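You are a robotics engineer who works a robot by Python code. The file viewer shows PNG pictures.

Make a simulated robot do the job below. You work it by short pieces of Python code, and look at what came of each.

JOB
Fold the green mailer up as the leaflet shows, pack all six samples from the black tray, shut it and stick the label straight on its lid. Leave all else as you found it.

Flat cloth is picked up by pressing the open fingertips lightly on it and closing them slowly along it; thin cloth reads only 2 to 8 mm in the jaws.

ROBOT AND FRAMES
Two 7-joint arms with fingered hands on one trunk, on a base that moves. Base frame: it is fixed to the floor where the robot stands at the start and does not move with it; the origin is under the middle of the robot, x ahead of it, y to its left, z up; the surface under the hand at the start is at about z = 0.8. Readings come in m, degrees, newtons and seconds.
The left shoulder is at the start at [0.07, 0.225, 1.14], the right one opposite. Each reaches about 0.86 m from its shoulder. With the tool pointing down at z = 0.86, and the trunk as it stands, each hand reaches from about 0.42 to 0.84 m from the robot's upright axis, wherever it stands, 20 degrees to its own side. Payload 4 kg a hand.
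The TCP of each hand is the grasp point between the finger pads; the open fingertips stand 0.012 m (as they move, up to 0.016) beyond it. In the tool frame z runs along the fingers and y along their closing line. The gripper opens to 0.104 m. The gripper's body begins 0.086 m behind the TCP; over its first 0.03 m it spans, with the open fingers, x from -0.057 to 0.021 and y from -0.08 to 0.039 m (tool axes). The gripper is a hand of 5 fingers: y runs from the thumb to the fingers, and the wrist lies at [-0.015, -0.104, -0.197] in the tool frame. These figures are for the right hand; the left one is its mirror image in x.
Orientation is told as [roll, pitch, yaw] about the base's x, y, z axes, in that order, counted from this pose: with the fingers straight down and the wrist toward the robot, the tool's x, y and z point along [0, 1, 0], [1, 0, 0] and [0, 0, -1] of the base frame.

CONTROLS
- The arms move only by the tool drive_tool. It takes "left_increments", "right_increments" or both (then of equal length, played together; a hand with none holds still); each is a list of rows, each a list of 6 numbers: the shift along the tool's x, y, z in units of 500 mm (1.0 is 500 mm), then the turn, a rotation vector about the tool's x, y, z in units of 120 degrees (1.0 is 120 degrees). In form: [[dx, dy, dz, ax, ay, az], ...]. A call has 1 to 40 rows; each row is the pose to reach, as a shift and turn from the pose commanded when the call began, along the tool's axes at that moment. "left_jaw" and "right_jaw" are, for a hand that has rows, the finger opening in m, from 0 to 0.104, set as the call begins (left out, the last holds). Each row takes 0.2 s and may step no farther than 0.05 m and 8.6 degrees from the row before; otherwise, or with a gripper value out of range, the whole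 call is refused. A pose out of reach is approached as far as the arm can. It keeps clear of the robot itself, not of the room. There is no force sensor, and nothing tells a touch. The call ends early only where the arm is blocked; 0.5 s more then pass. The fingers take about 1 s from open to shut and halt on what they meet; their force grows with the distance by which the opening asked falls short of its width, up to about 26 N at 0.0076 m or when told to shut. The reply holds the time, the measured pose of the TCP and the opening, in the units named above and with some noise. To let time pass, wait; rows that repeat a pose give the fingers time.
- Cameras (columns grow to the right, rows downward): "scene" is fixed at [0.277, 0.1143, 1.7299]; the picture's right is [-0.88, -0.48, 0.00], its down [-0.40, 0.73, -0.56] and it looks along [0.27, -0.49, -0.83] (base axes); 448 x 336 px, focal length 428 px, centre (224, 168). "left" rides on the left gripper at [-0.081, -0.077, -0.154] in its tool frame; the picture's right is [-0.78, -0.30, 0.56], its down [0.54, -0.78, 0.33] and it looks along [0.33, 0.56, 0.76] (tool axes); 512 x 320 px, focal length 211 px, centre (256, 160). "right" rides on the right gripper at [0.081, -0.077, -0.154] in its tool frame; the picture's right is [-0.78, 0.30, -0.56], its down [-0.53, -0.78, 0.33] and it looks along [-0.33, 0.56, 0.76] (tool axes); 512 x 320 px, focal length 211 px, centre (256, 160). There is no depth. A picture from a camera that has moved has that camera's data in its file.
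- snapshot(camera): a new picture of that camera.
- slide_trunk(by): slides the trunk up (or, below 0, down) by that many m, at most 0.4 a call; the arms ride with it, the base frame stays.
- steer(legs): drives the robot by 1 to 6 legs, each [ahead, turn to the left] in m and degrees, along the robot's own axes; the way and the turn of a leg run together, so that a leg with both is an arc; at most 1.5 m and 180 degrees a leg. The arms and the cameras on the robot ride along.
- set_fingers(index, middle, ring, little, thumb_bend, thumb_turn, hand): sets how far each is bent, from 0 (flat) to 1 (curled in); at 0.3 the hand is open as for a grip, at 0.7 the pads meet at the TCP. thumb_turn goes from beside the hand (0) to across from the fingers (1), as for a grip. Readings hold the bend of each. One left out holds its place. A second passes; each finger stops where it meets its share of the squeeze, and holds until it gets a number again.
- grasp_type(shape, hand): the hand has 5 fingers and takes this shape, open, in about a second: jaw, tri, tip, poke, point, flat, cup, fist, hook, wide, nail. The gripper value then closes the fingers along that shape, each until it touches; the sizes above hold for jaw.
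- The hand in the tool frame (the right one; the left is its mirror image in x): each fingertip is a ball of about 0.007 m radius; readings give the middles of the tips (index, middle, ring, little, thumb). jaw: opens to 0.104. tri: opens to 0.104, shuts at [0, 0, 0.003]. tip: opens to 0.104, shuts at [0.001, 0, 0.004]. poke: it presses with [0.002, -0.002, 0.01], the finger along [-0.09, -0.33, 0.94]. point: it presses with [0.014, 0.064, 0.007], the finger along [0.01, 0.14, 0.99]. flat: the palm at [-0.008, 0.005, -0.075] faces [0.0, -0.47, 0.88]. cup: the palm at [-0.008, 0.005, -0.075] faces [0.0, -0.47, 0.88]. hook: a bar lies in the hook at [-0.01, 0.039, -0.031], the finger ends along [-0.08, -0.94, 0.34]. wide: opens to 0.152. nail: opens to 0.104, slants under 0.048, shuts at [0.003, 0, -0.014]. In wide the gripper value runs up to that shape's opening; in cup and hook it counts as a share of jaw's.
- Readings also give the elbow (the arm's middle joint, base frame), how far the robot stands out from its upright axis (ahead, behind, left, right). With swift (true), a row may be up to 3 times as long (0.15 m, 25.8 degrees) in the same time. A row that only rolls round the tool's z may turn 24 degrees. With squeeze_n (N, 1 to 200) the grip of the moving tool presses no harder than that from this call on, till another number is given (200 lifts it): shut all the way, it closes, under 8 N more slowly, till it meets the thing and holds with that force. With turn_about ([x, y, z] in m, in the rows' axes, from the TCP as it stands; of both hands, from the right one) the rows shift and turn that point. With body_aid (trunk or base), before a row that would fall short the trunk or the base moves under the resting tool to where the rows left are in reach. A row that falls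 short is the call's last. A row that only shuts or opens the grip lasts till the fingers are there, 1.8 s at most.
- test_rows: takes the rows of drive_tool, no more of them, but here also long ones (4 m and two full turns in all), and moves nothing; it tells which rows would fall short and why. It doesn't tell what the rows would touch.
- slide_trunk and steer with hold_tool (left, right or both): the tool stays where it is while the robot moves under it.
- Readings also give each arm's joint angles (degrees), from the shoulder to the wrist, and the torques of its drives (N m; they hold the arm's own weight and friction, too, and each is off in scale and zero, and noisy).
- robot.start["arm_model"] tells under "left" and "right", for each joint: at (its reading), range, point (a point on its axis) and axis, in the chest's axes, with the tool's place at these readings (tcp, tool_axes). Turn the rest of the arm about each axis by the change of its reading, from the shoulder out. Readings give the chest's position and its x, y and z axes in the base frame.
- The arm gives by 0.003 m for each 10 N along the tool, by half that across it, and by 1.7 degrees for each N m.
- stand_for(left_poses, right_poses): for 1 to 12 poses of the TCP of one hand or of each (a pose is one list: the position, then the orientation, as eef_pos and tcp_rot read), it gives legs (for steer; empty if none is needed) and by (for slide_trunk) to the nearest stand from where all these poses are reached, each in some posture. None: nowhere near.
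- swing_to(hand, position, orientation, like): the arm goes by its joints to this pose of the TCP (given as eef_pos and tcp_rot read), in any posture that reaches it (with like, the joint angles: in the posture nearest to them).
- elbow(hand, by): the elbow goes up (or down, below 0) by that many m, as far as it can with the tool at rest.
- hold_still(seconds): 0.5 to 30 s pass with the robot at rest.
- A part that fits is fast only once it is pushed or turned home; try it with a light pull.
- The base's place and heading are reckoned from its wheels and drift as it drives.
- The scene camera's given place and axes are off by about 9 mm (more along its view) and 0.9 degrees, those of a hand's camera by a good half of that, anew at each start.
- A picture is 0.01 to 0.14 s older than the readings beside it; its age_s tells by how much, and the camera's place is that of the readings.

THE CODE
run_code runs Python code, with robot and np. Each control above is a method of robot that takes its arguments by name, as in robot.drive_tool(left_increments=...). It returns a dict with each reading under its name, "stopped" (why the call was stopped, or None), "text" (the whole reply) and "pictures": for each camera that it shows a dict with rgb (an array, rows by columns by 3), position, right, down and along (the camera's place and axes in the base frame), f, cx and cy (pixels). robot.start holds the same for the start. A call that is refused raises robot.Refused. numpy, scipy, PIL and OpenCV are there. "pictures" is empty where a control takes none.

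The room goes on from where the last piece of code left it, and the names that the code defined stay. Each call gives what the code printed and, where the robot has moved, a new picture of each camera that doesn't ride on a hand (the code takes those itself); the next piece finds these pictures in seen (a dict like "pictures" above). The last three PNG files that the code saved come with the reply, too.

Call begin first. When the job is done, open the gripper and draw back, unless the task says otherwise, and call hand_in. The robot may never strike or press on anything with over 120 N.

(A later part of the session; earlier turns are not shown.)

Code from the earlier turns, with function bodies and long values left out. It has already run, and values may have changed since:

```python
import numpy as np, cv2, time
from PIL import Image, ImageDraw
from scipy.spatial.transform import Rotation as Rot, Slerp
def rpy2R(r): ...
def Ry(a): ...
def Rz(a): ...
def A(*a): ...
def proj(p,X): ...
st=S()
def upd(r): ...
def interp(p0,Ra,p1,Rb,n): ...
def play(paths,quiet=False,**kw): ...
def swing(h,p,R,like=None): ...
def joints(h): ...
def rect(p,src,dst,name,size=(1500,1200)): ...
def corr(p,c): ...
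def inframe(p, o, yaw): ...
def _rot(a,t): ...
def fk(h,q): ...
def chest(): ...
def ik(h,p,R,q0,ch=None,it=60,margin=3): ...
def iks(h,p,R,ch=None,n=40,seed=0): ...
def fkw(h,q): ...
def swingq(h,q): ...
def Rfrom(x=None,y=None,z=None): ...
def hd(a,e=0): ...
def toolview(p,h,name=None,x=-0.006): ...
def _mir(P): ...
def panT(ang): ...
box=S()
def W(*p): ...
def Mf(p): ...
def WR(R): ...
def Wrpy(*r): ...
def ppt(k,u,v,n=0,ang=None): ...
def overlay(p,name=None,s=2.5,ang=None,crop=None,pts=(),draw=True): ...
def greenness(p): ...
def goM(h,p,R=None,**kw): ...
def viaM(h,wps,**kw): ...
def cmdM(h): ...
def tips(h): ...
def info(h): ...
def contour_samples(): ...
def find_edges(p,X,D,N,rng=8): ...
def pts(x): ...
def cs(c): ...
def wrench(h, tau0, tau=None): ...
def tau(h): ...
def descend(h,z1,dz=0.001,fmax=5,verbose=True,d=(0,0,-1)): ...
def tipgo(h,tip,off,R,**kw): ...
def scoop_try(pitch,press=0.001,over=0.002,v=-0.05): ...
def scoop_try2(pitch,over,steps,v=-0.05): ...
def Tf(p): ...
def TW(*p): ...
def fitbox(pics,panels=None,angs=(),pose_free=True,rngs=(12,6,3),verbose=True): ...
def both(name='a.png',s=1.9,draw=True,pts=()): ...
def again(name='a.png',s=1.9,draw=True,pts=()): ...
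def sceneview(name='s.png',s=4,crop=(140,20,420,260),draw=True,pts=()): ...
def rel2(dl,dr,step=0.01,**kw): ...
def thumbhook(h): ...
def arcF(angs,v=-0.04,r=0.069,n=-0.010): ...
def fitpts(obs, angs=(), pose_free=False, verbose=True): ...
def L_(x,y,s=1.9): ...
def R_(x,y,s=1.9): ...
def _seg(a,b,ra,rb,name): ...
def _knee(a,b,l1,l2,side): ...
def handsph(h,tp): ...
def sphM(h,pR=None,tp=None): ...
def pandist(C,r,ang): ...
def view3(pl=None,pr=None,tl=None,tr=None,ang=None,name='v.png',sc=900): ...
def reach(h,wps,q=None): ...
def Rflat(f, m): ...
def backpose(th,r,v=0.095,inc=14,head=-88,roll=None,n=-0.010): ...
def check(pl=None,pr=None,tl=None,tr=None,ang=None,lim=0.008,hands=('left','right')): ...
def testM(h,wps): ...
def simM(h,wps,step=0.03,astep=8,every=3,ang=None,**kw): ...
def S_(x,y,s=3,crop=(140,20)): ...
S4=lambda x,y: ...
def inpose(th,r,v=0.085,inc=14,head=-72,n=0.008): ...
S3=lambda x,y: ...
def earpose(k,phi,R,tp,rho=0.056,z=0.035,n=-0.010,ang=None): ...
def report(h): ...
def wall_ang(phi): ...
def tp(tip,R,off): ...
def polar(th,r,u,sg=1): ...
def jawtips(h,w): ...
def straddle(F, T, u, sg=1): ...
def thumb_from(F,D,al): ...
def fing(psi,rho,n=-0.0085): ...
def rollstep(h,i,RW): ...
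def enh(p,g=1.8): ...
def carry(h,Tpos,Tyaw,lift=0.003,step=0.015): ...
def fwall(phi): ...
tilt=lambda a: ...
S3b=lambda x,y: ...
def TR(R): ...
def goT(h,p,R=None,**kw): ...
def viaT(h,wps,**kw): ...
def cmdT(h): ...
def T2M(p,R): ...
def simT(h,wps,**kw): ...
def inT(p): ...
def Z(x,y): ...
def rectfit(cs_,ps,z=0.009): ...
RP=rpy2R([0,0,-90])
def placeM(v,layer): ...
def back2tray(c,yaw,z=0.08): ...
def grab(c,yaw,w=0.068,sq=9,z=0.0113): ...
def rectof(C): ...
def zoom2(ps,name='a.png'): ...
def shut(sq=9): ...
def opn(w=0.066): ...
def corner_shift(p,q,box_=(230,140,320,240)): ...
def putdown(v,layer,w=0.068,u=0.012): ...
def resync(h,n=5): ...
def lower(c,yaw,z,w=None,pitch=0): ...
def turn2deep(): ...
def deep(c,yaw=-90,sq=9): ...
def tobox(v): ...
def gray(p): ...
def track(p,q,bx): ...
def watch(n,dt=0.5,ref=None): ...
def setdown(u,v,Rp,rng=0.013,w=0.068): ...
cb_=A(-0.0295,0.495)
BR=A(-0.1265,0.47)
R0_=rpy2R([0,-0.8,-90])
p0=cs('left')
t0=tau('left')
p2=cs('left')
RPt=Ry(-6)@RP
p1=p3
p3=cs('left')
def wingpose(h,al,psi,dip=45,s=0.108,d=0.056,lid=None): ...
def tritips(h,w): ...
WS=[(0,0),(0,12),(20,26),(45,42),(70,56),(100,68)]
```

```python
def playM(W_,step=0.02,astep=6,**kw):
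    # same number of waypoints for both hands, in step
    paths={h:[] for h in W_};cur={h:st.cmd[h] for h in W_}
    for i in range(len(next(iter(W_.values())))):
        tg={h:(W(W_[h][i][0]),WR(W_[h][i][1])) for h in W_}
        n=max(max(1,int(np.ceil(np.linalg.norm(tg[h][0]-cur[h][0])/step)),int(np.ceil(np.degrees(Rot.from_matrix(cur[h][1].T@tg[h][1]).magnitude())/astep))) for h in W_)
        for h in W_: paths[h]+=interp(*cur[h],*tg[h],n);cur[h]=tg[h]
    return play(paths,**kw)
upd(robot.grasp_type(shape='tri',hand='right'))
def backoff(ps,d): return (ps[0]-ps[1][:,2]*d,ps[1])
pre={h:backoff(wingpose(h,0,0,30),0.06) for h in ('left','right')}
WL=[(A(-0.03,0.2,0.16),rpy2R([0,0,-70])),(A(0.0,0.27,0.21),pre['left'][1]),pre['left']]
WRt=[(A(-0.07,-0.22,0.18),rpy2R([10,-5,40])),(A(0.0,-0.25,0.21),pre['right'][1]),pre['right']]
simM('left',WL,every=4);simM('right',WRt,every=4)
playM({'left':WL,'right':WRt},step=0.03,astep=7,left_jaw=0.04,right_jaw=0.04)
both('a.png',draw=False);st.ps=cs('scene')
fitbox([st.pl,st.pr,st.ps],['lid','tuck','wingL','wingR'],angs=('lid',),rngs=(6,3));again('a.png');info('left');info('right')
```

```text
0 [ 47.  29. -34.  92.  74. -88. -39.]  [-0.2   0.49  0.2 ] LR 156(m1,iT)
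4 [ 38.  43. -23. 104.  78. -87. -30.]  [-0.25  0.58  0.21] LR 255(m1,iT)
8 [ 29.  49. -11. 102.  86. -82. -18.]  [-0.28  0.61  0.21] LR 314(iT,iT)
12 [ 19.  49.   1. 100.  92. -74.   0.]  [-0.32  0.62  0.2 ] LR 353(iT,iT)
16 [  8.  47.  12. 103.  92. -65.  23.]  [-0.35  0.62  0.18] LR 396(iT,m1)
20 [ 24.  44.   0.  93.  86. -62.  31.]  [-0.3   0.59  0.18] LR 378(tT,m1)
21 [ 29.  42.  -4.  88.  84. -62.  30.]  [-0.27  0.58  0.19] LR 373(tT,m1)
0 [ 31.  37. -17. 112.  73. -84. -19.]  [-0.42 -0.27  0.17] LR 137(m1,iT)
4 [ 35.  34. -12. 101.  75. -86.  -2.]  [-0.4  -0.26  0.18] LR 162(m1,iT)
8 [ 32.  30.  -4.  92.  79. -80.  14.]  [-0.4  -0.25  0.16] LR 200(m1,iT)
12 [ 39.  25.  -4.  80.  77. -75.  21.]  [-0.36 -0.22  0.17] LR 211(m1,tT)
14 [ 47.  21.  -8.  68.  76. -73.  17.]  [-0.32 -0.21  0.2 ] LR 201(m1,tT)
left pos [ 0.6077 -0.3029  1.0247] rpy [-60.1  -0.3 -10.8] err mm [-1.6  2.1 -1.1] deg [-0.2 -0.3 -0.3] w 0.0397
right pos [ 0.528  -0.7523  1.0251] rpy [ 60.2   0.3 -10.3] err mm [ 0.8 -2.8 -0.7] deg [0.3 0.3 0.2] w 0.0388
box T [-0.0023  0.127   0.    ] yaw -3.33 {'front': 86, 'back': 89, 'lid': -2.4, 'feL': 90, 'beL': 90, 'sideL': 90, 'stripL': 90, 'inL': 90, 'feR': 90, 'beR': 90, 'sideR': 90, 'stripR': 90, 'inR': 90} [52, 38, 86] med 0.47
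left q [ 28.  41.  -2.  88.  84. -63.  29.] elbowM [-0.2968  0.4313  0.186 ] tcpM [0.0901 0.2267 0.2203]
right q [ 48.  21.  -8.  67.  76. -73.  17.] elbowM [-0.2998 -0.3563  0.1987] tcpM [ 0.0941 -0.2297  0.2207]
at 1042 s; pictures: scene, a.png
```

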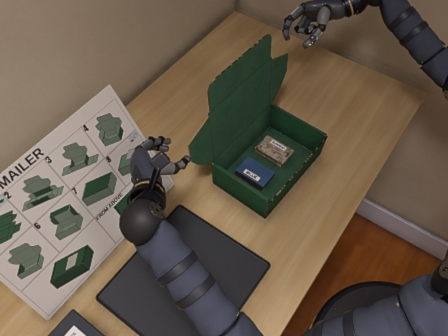

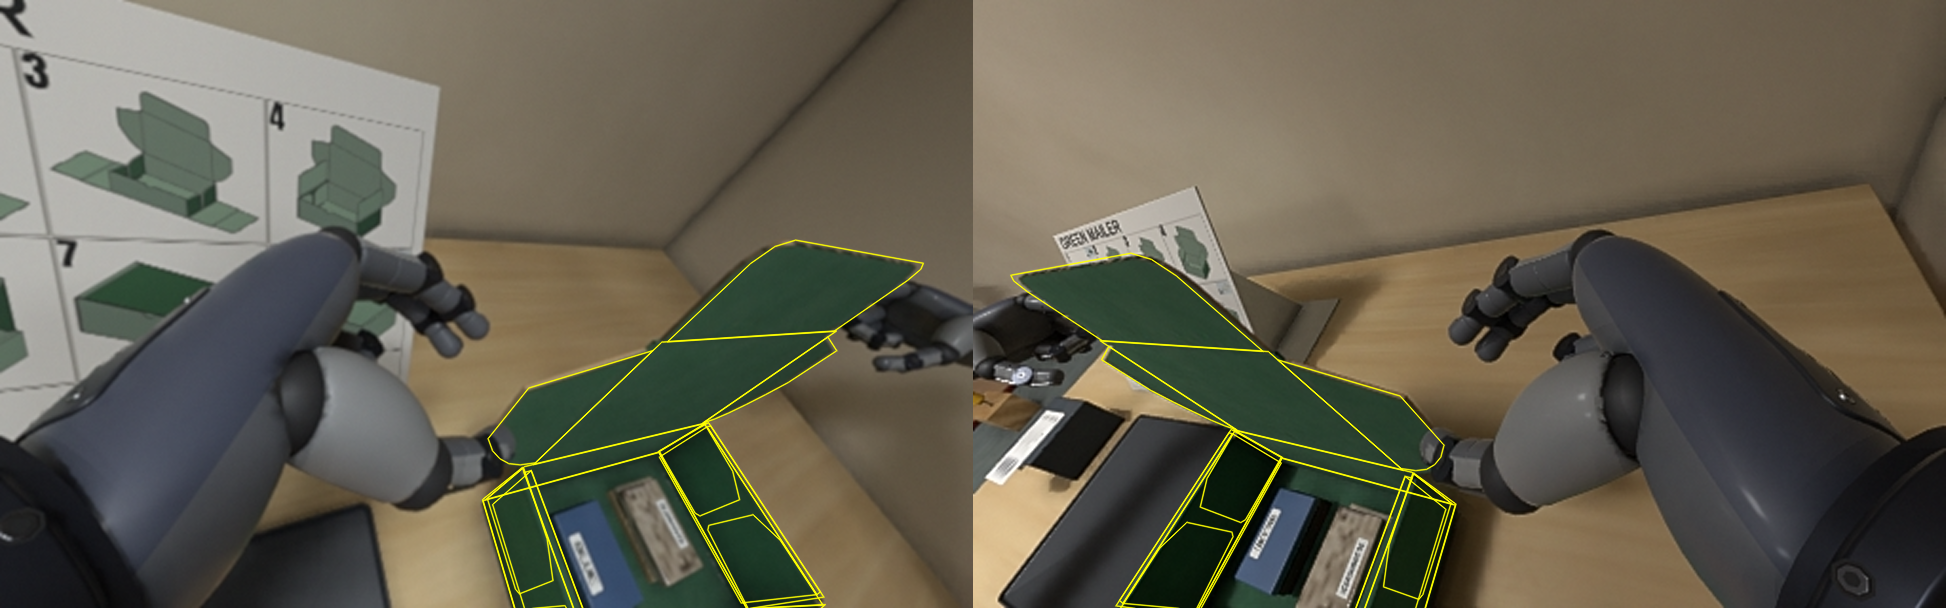

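```python
H=('left','right')
def wingstep(seq,**kw):
    ok=playM({h:[wingpose(h,al,ps,30) for al,ps in seq] for h in H},step=0.008,astep=4,**kw)
    box.ang.update(wingL=seq[-1][0],wingR=seq[-1][0]);return ok
playM({h:[wingpose(h,0,0,30)] for h in H},step=0.015,quiet=True)
playM({h:[wingpose(h,0,0,30)] for h in H},left_jaw=0.0,right_jaw=0.0,squeeze_n=13);upd(robot.hold_still(seconds=0.6))
both('b.png')
wingstep([(0,6),(8,16),(20,26)])
both('a.png')
```

```text
left pos [ 0.5984 -0.3547  0.9969] rpy [-60.2  -0.3 -10.6] err mm [-0.9  0.2  1. ] deg [-0.3 -0.3 -0. ] w 0.0002
right pos [ 0.5367 -0.6986  0.9966] rpy [ 60.1   0.1 -10.5] err mm [ 1.2 -1.5  0.7] deg [0.1 0.1 0.1] w 0.0
left pos [ 0.577  -0.3501  0.9983] rpy [-60.1   0.1  15.5] err mm [-1.5  4.1  1.3] deg [-0.1  0.1  0.1] w 0.0
right pos [ 0.5154 -0.6925  0.9981] rpy [ 59.8   0.1 -36.6] err mm [-0.5 -2.3  1.1] deg [-0.1  0.2 -0. ] w 0.0
at 1048 s; pictures: scene, b.png, a.png
```

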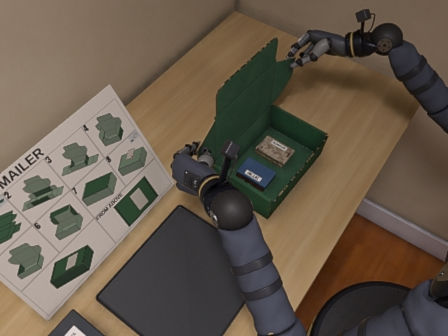

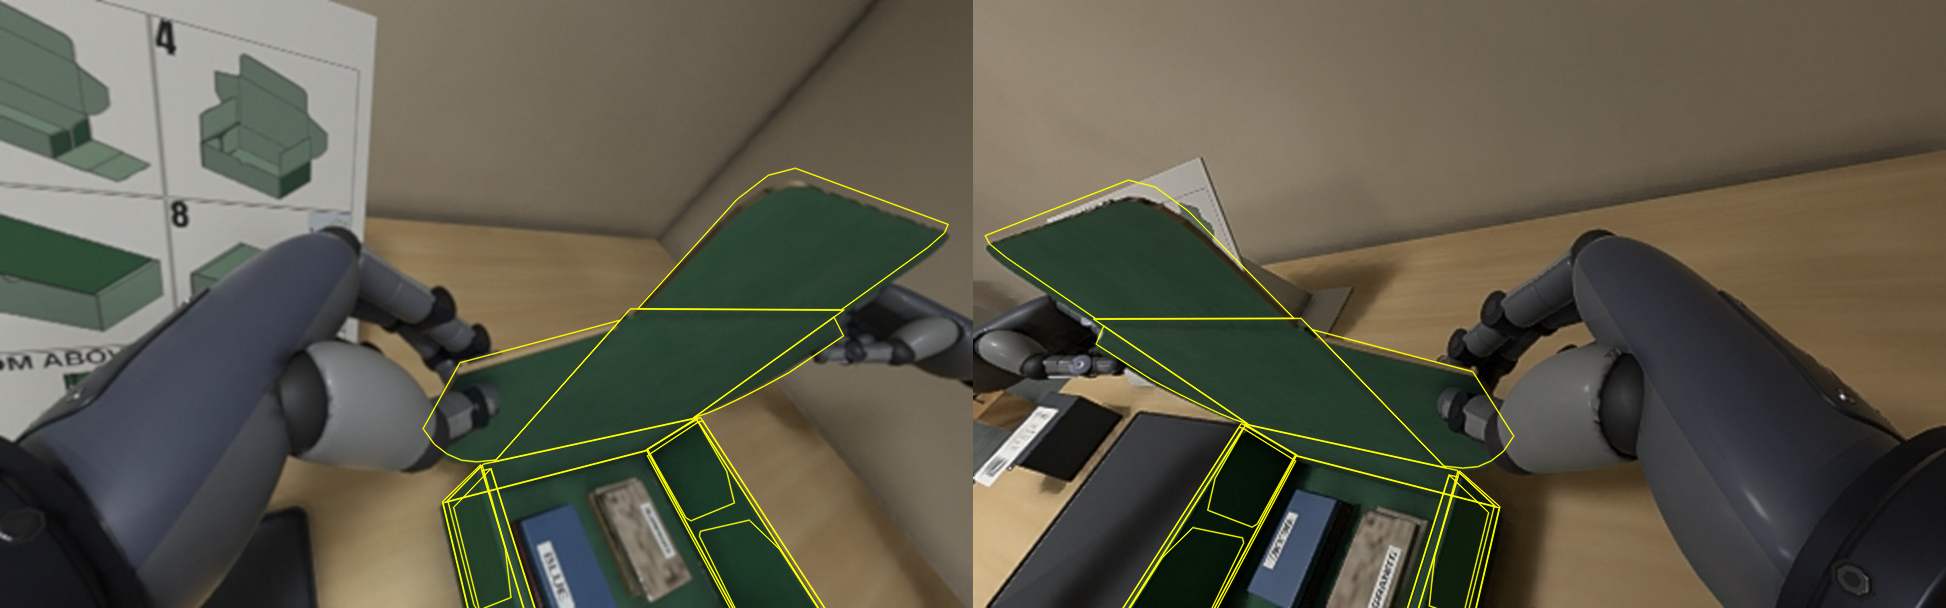

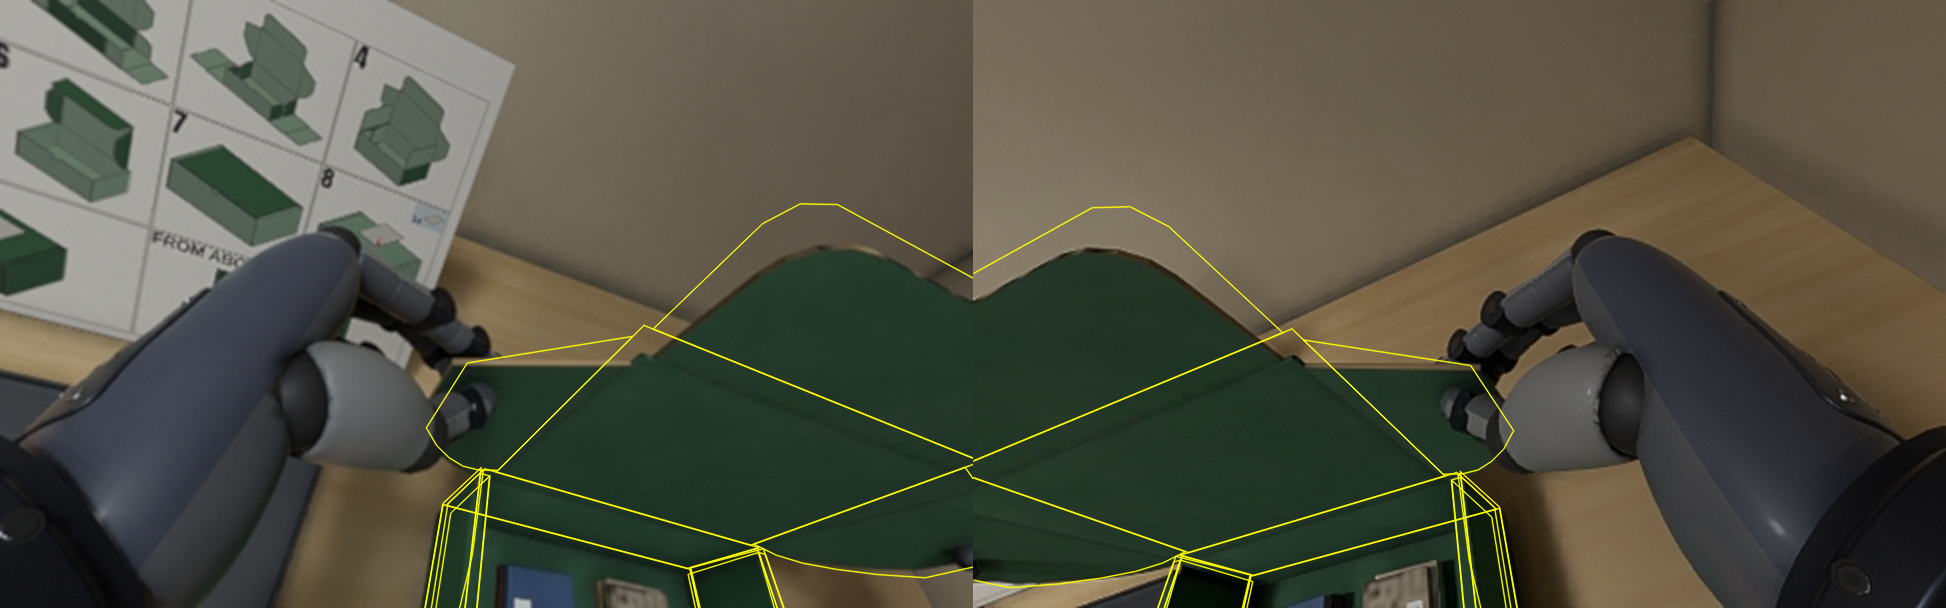

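```python
def fitlid(keep=True,angs=('lid','wingL','wingR'),guess=None,pose_free=False,rngs=(12,6,3)):
    sv=dict(box.ang);st.ps=cs('scene')
    if guess: box.ang.update(guess)
    fitbox([st.pl,st.pr,st.ps],['lid','tuck','wingL','wingR'],angs=angs,pose_free=pose_free,rngs=rngs)
    again('a.png')
    if keep: box.ang=sv
fitlid(guess=dict(lid=5,wingL=8,wingR=8))
wingstep([(30,33),(45,42)])
both('b.png');fitlid(guess=dict(lid=2,wingL=40,wingR=40))
```

```text
box T [-0.0023  0.127   0.    ] yaw -3.33 {'front': 86, 'back': 89, 'lid': 2.5, 'feL': 90, 'beL': 90, 'sideL': 90, 'stripL': 90, 'inL': 90, 'feR': 90, 'beR': 90, 'sideR': 90, 'stripR': 90, 'inR': 90, 'wingL': 13.6, 'wingR': 12.3} [33, 20, 65] med 0.63
left pos [ 0.5547 -0.3579  0.9989] rpy [-60.2   0.   31.6] err mm [-0.3  5.1  0.7] deg [-0.2 -0.1  0.2] w 0.0001
right pos [ 0.4978 -0.6793  0.9983] rpy [ 59.8  -0.1 -52.8] err mm [ 0.6 -5.8  0.1] deg [-0.2  0.1 -0.2] w 0.0
box T [-0.0095  0.1261  0.    ] yaw -3.33 {'front': 86, 'back': 89, 'lid': -2.5, 'feL': 90, 'beL': 90, 'sideL': 90, 'stripL': 90, 'inL': 90, 'feR': 90, 'beR': 90, 'sideR': 90, 'stripR': 90, 'inR': 90, 'wingL': 37.6, 'wingR': 39.3} [16, 24, 67] med 0.43
at 1050 s; pictures: scene, b.png, a.png
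```

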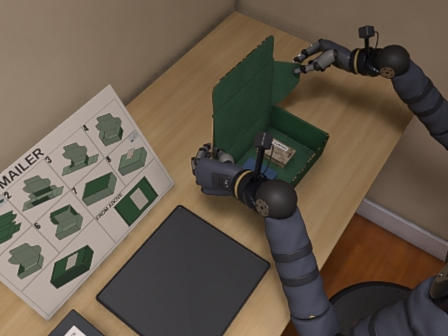

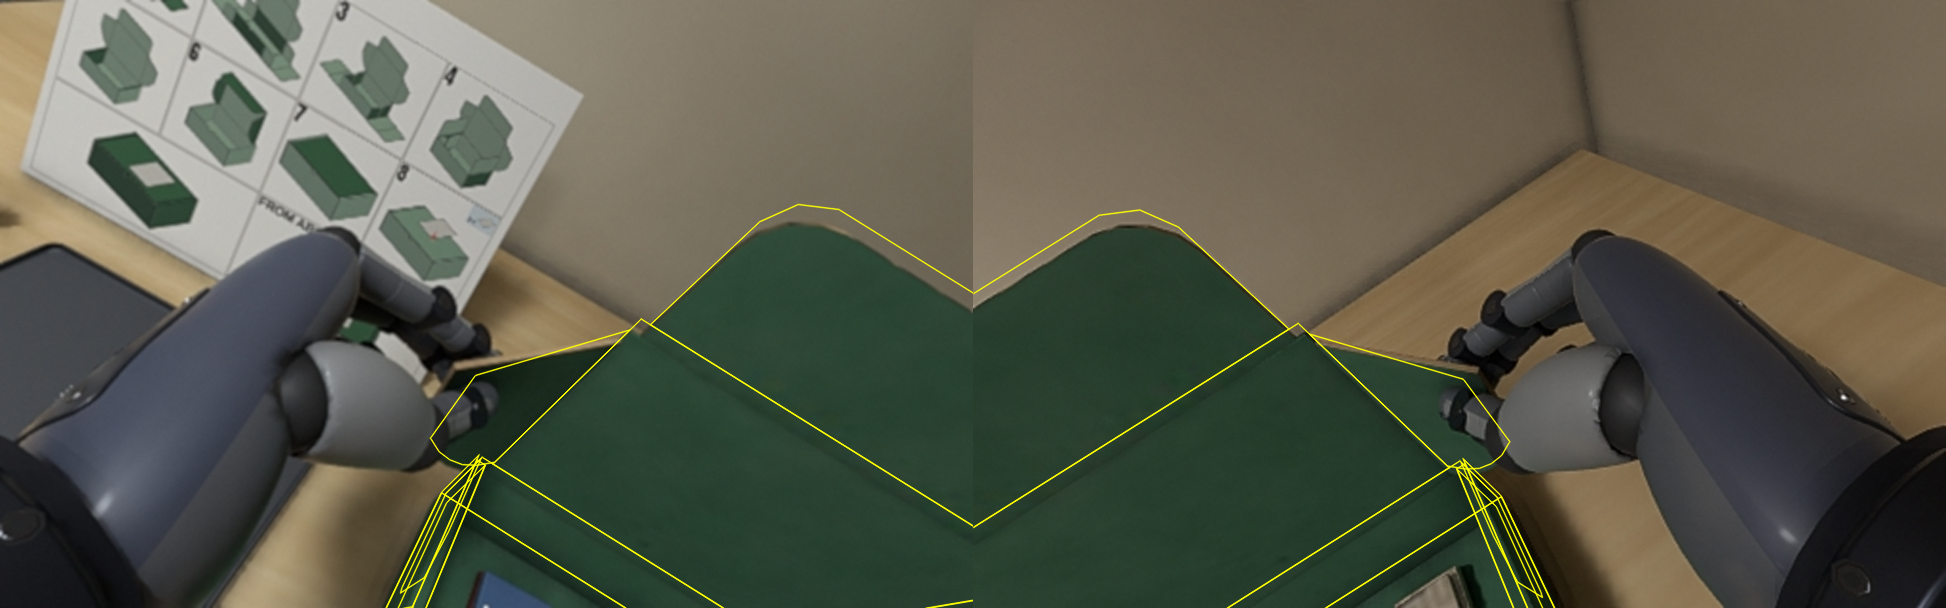

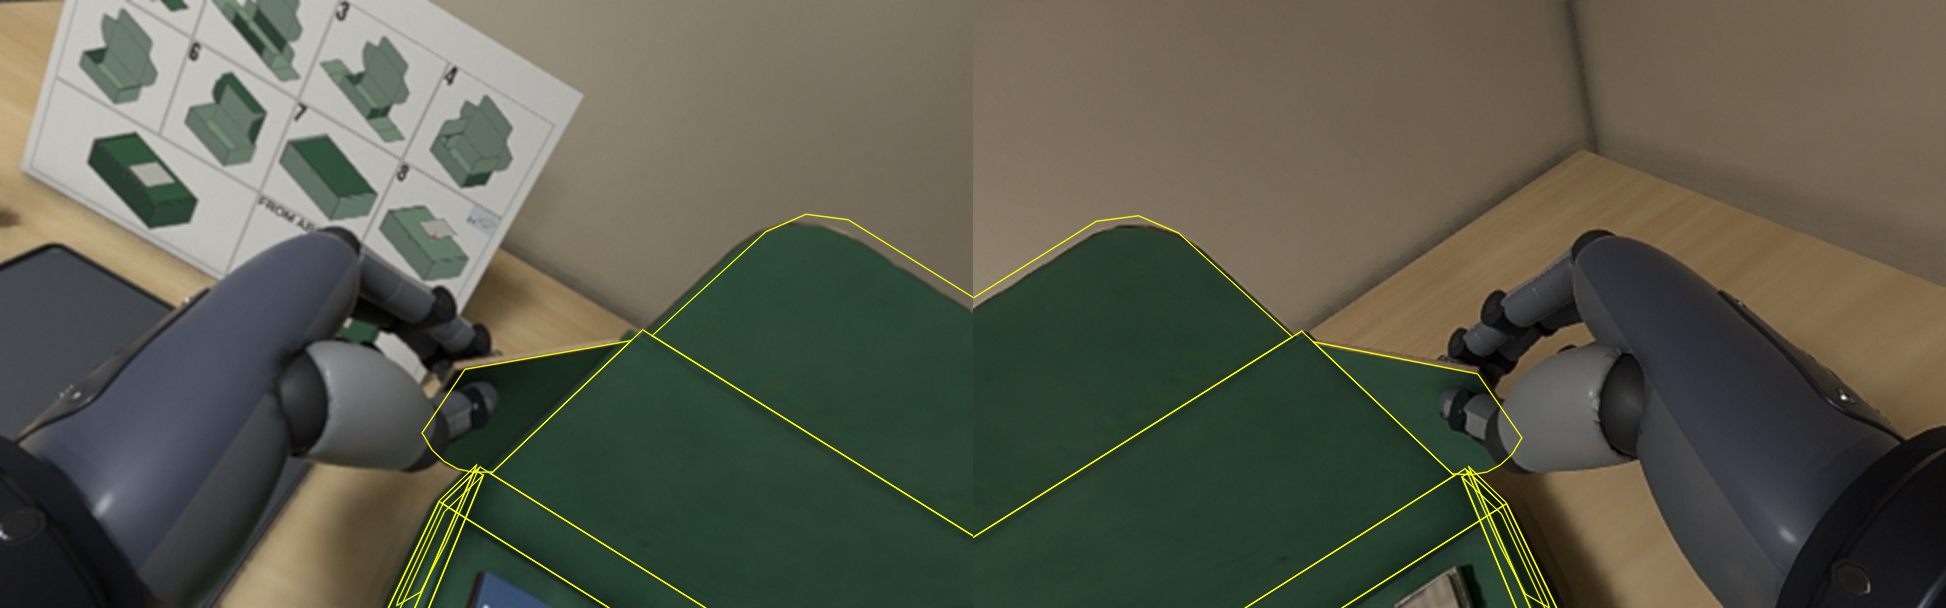

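```python
box.o=TW(-0.0035,0.127,0)
wingstep([(58,49),(72,55)])
both('b.png')
wingstep([(88,59),(104,62)])
both('a.png');print(check(lim=0.002))
```

```text
left pos [ 0.5347 -0.377   1.    ] rpy [-60.4   0.2  45. ] err mm [-0.6  5.2  0.9] deg [-0.4 -0.1  0.5] w 0.0
right pos [ 0.486  -0.6527  0.9996] rpy [ 60.1   0.1 -65.7] err mm [ 0.3 -4.1  0.5] deg [ 0.1 -0.  -0.2] w 0.0
left pos [ 0.5271 -0.4017  1.0016] rpy [-60.3   0.   53.1] err mm [-0.4 10.8  2.4] deg [-0.2 -0.2  1.6] w 0.0
right pos [ 0.4893 -0.6246  1.0029] rpy [ 60.1   0.  -73.9] err mm [ 0.  -7.   3.7] deg [ 0.  -0.1 -1.4] w 0.0
LR 92(wrist,wrist) | l-wingL:iT-7,t2-3,mT-2,i2-2 | r-wingR:iT-6,i2-2,mT-2,t2-2
at 1053 s; pictures: scene, b.png, a.png
```

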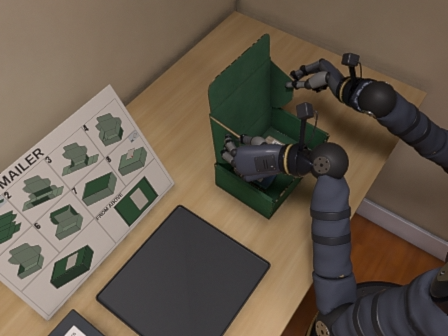

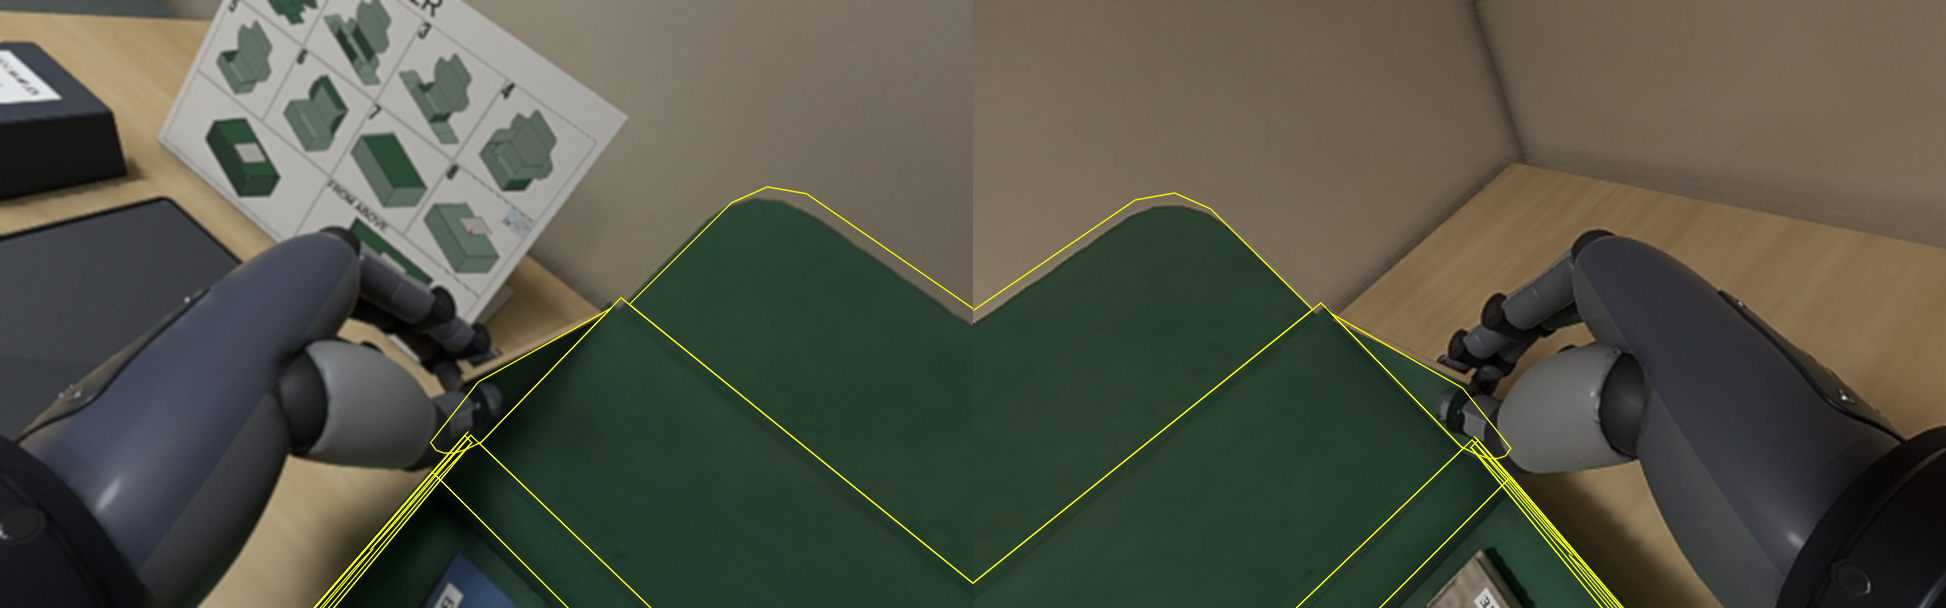

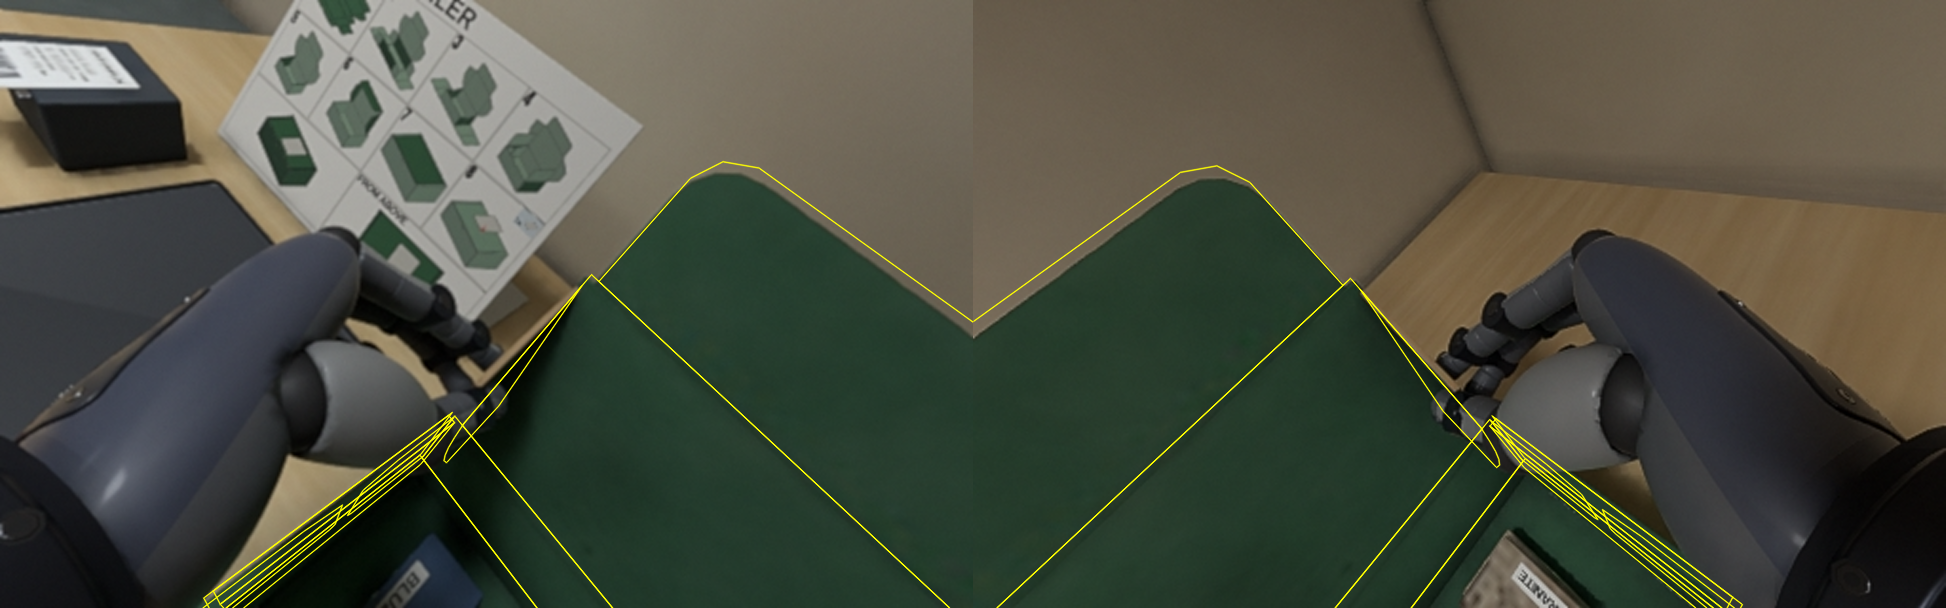

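```python
Image.fromarray(np.hstack([overlay(enh(st.pl),s=6,crop=(190,120,340,270),draw=False),overlay(enh(st.pr),s=6,crop=(172,120,322,270),draw=False)])).save('z1.png')
sceneview('s.png',s=6,crop=(190,25,350,225),draw=False)
for h in H: print(h,Mf(tips(h))[[0,1,4]],tau(h),joints(h))
for al in (85,90,95,100): print(al,proj(st.pl,W(ppt('wingL',0.292,0.189,0,dict(box.ang,wingL=al))))*6-[1140,720],proj(st.pr,W(ppt('wingR',0.292,-0.189,0,dict(box.ang,wingR=al))))*6-[1032-900,720])
```

```text
left [[0.0416 0.1178 0.2038]
 [0.0306 0.1193 0.188 ]
 [0.0294 0.1041 0.1985]] [14.46 -6.67 -6.56  4.86  2.71  2.43 -0.34] [ 15.9   9.  -26.2 124.3 -32.4 -86.3 110.3]
right [[ 0.0441 -0.114   0.2029]
 [ 0.0337 -0.116   0.1899]
 [ 0.0333 -0.1001  0.1975]] [12.11 -7.25 -3.22  6.06  1.73  2.07 -0.44] [ 23.8   4.9 -34.3 114.5 -25.  -79.8 108.9]
85 [303.3006 427.8762] [1485.2582  441.813 ]
90 [333.4325 465.2868] [1454.7929  479.6911]
95 [367.0403 501.6467] [1420.8522  516.502 ]
100 [403.7056 536.3665] [1383.8619  551.6449]
at 1053 s; pictures: z1.png, s.png
```

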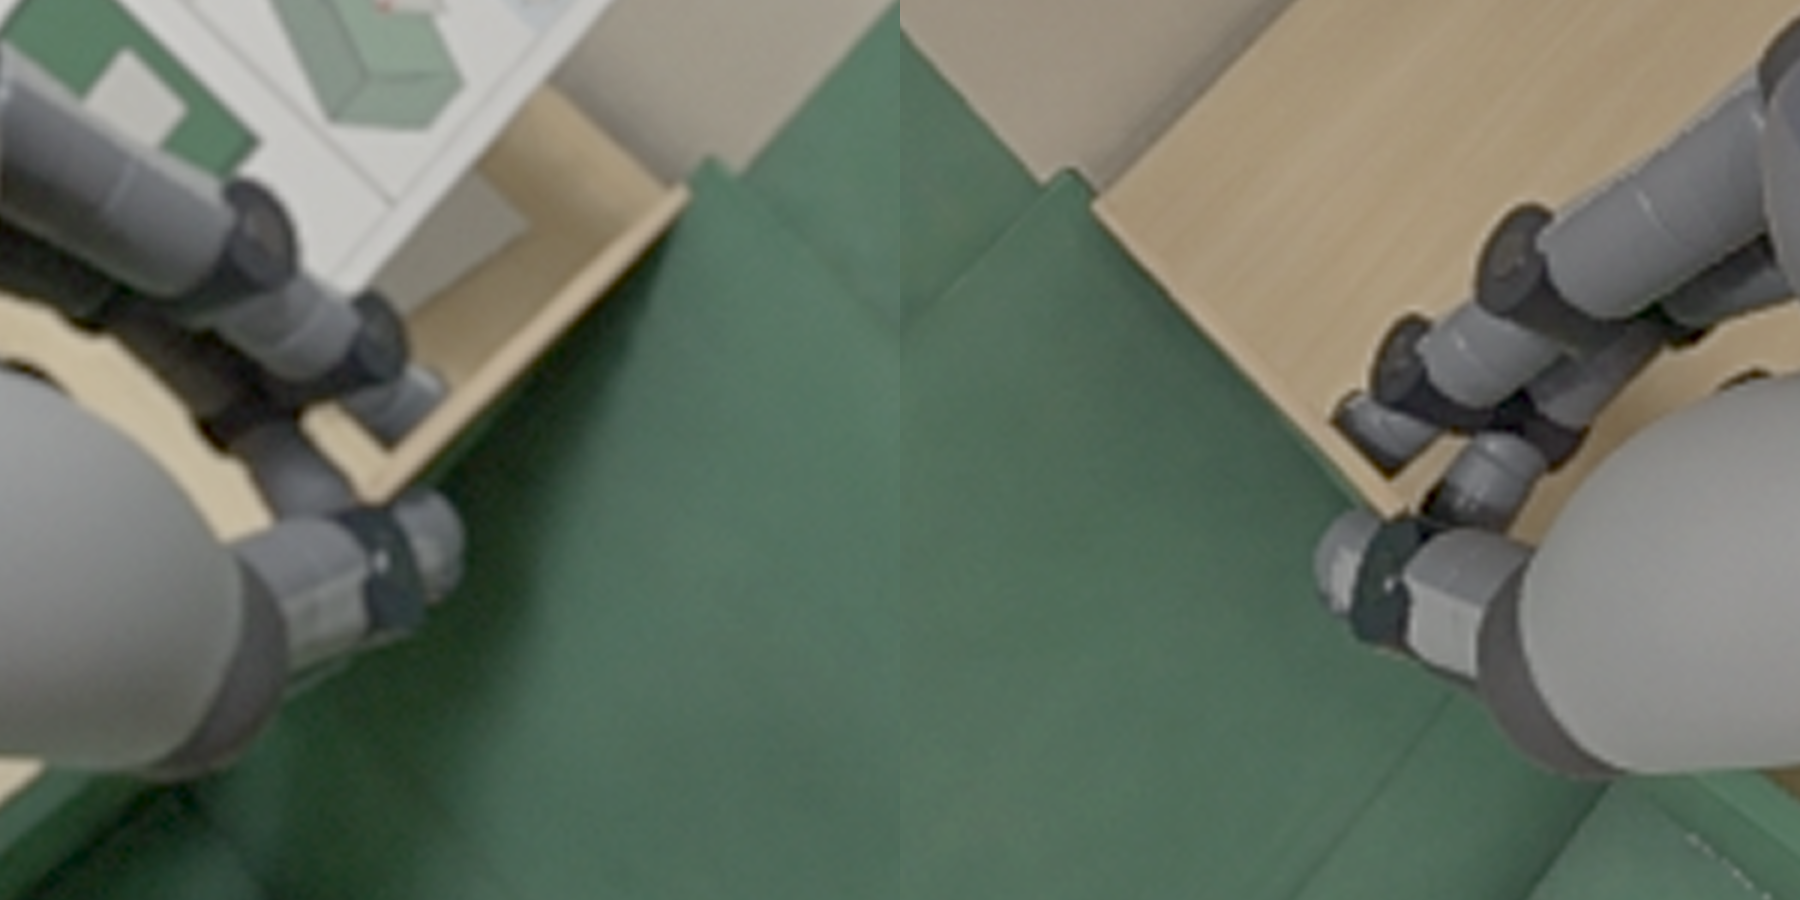

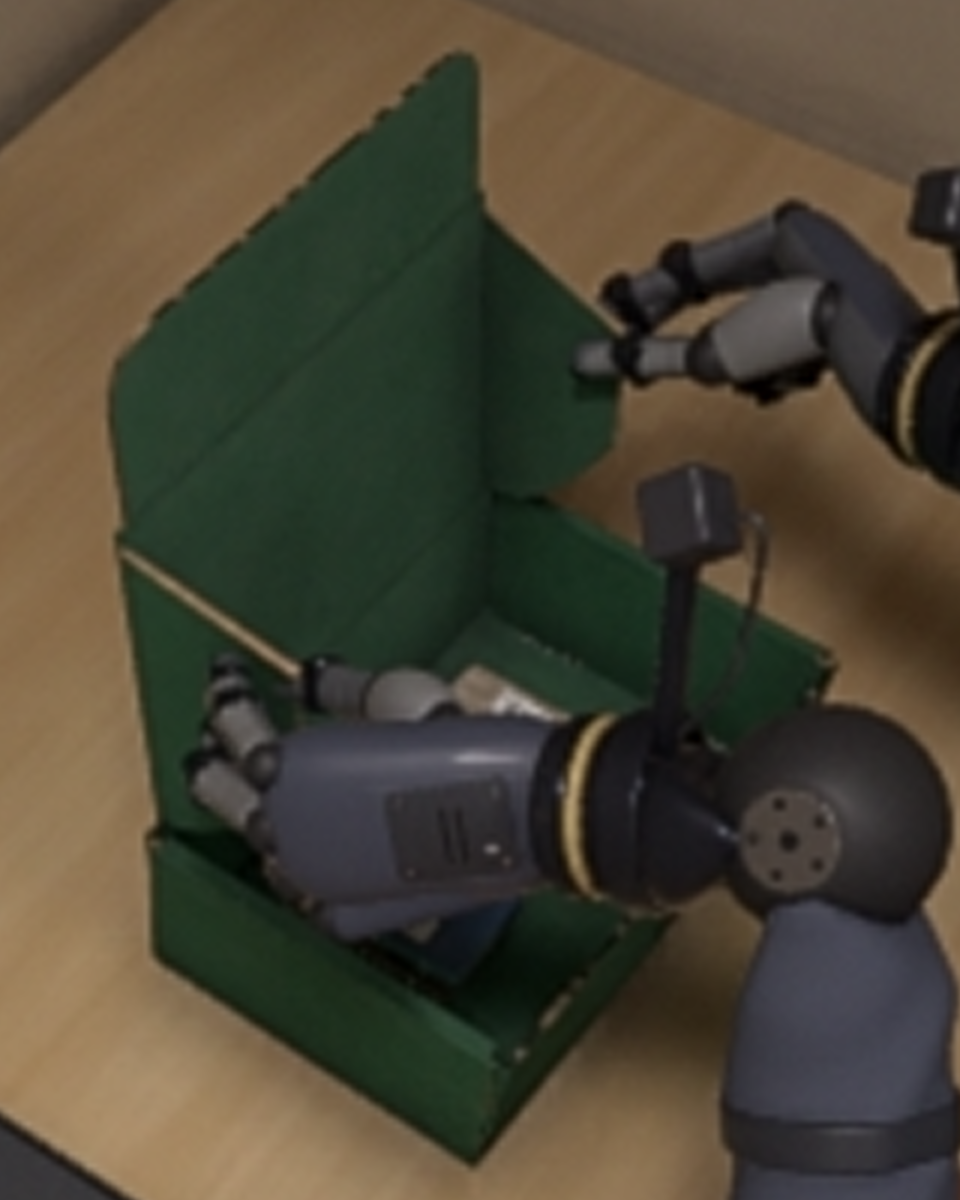

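```python
wingstep([(88,55)],quiet=True)
playM({h:[cmdM(h)] for h in H},left_jaw=0.06,right_jaw=0.06,quiet=True);upd(robot.hold_still(seconds=0.8))
playM({h:[wingpose(h,68,50,30),backoff(wingpose(h,68,45,30),0.07)] for h in H},step=0.015)
both('b.png',draw=False)
fitlid(keep=False,guess=dict(lid=-2,wingL=62,wingR=62),pose_free=True)
overlay(st.ps,'s.png',s=5,crop=(180,20,360,230))
```

```text
left pos [ 0.5016 -0.3284  1.0356] rpy [-60.4   0.   34.4] err mm [-1.8  0.2  1.6] deg [-0.3 -0.2 -0.1] w 0.0599
right pos [ 0.4362 -0.6893  1.0339] rpy [ 60.1   0.1 -55.5] err mm [-0.5 -2.1 -0.1] deg [ 0.1 -0.   0. ] w 0.0603
box T [-0.003   0.1245  0.    ] yaw -2.76 {'front': 86, 'back': 89, 'lid': -3.5, 'feL': 90, 'beL': 90, 'sideL': 90, 'stripL': 90, 'inL': 90, 'feR': 90, 'beR': 90, 'sideR': 90, 'stripR': 90, 'inR': 90, 'wingL': 60.0, 'wingR': 63.8} [28, 20, 75] med 0.34
at 1058 s; pictures: scene, b.png, a.png, s.png
```

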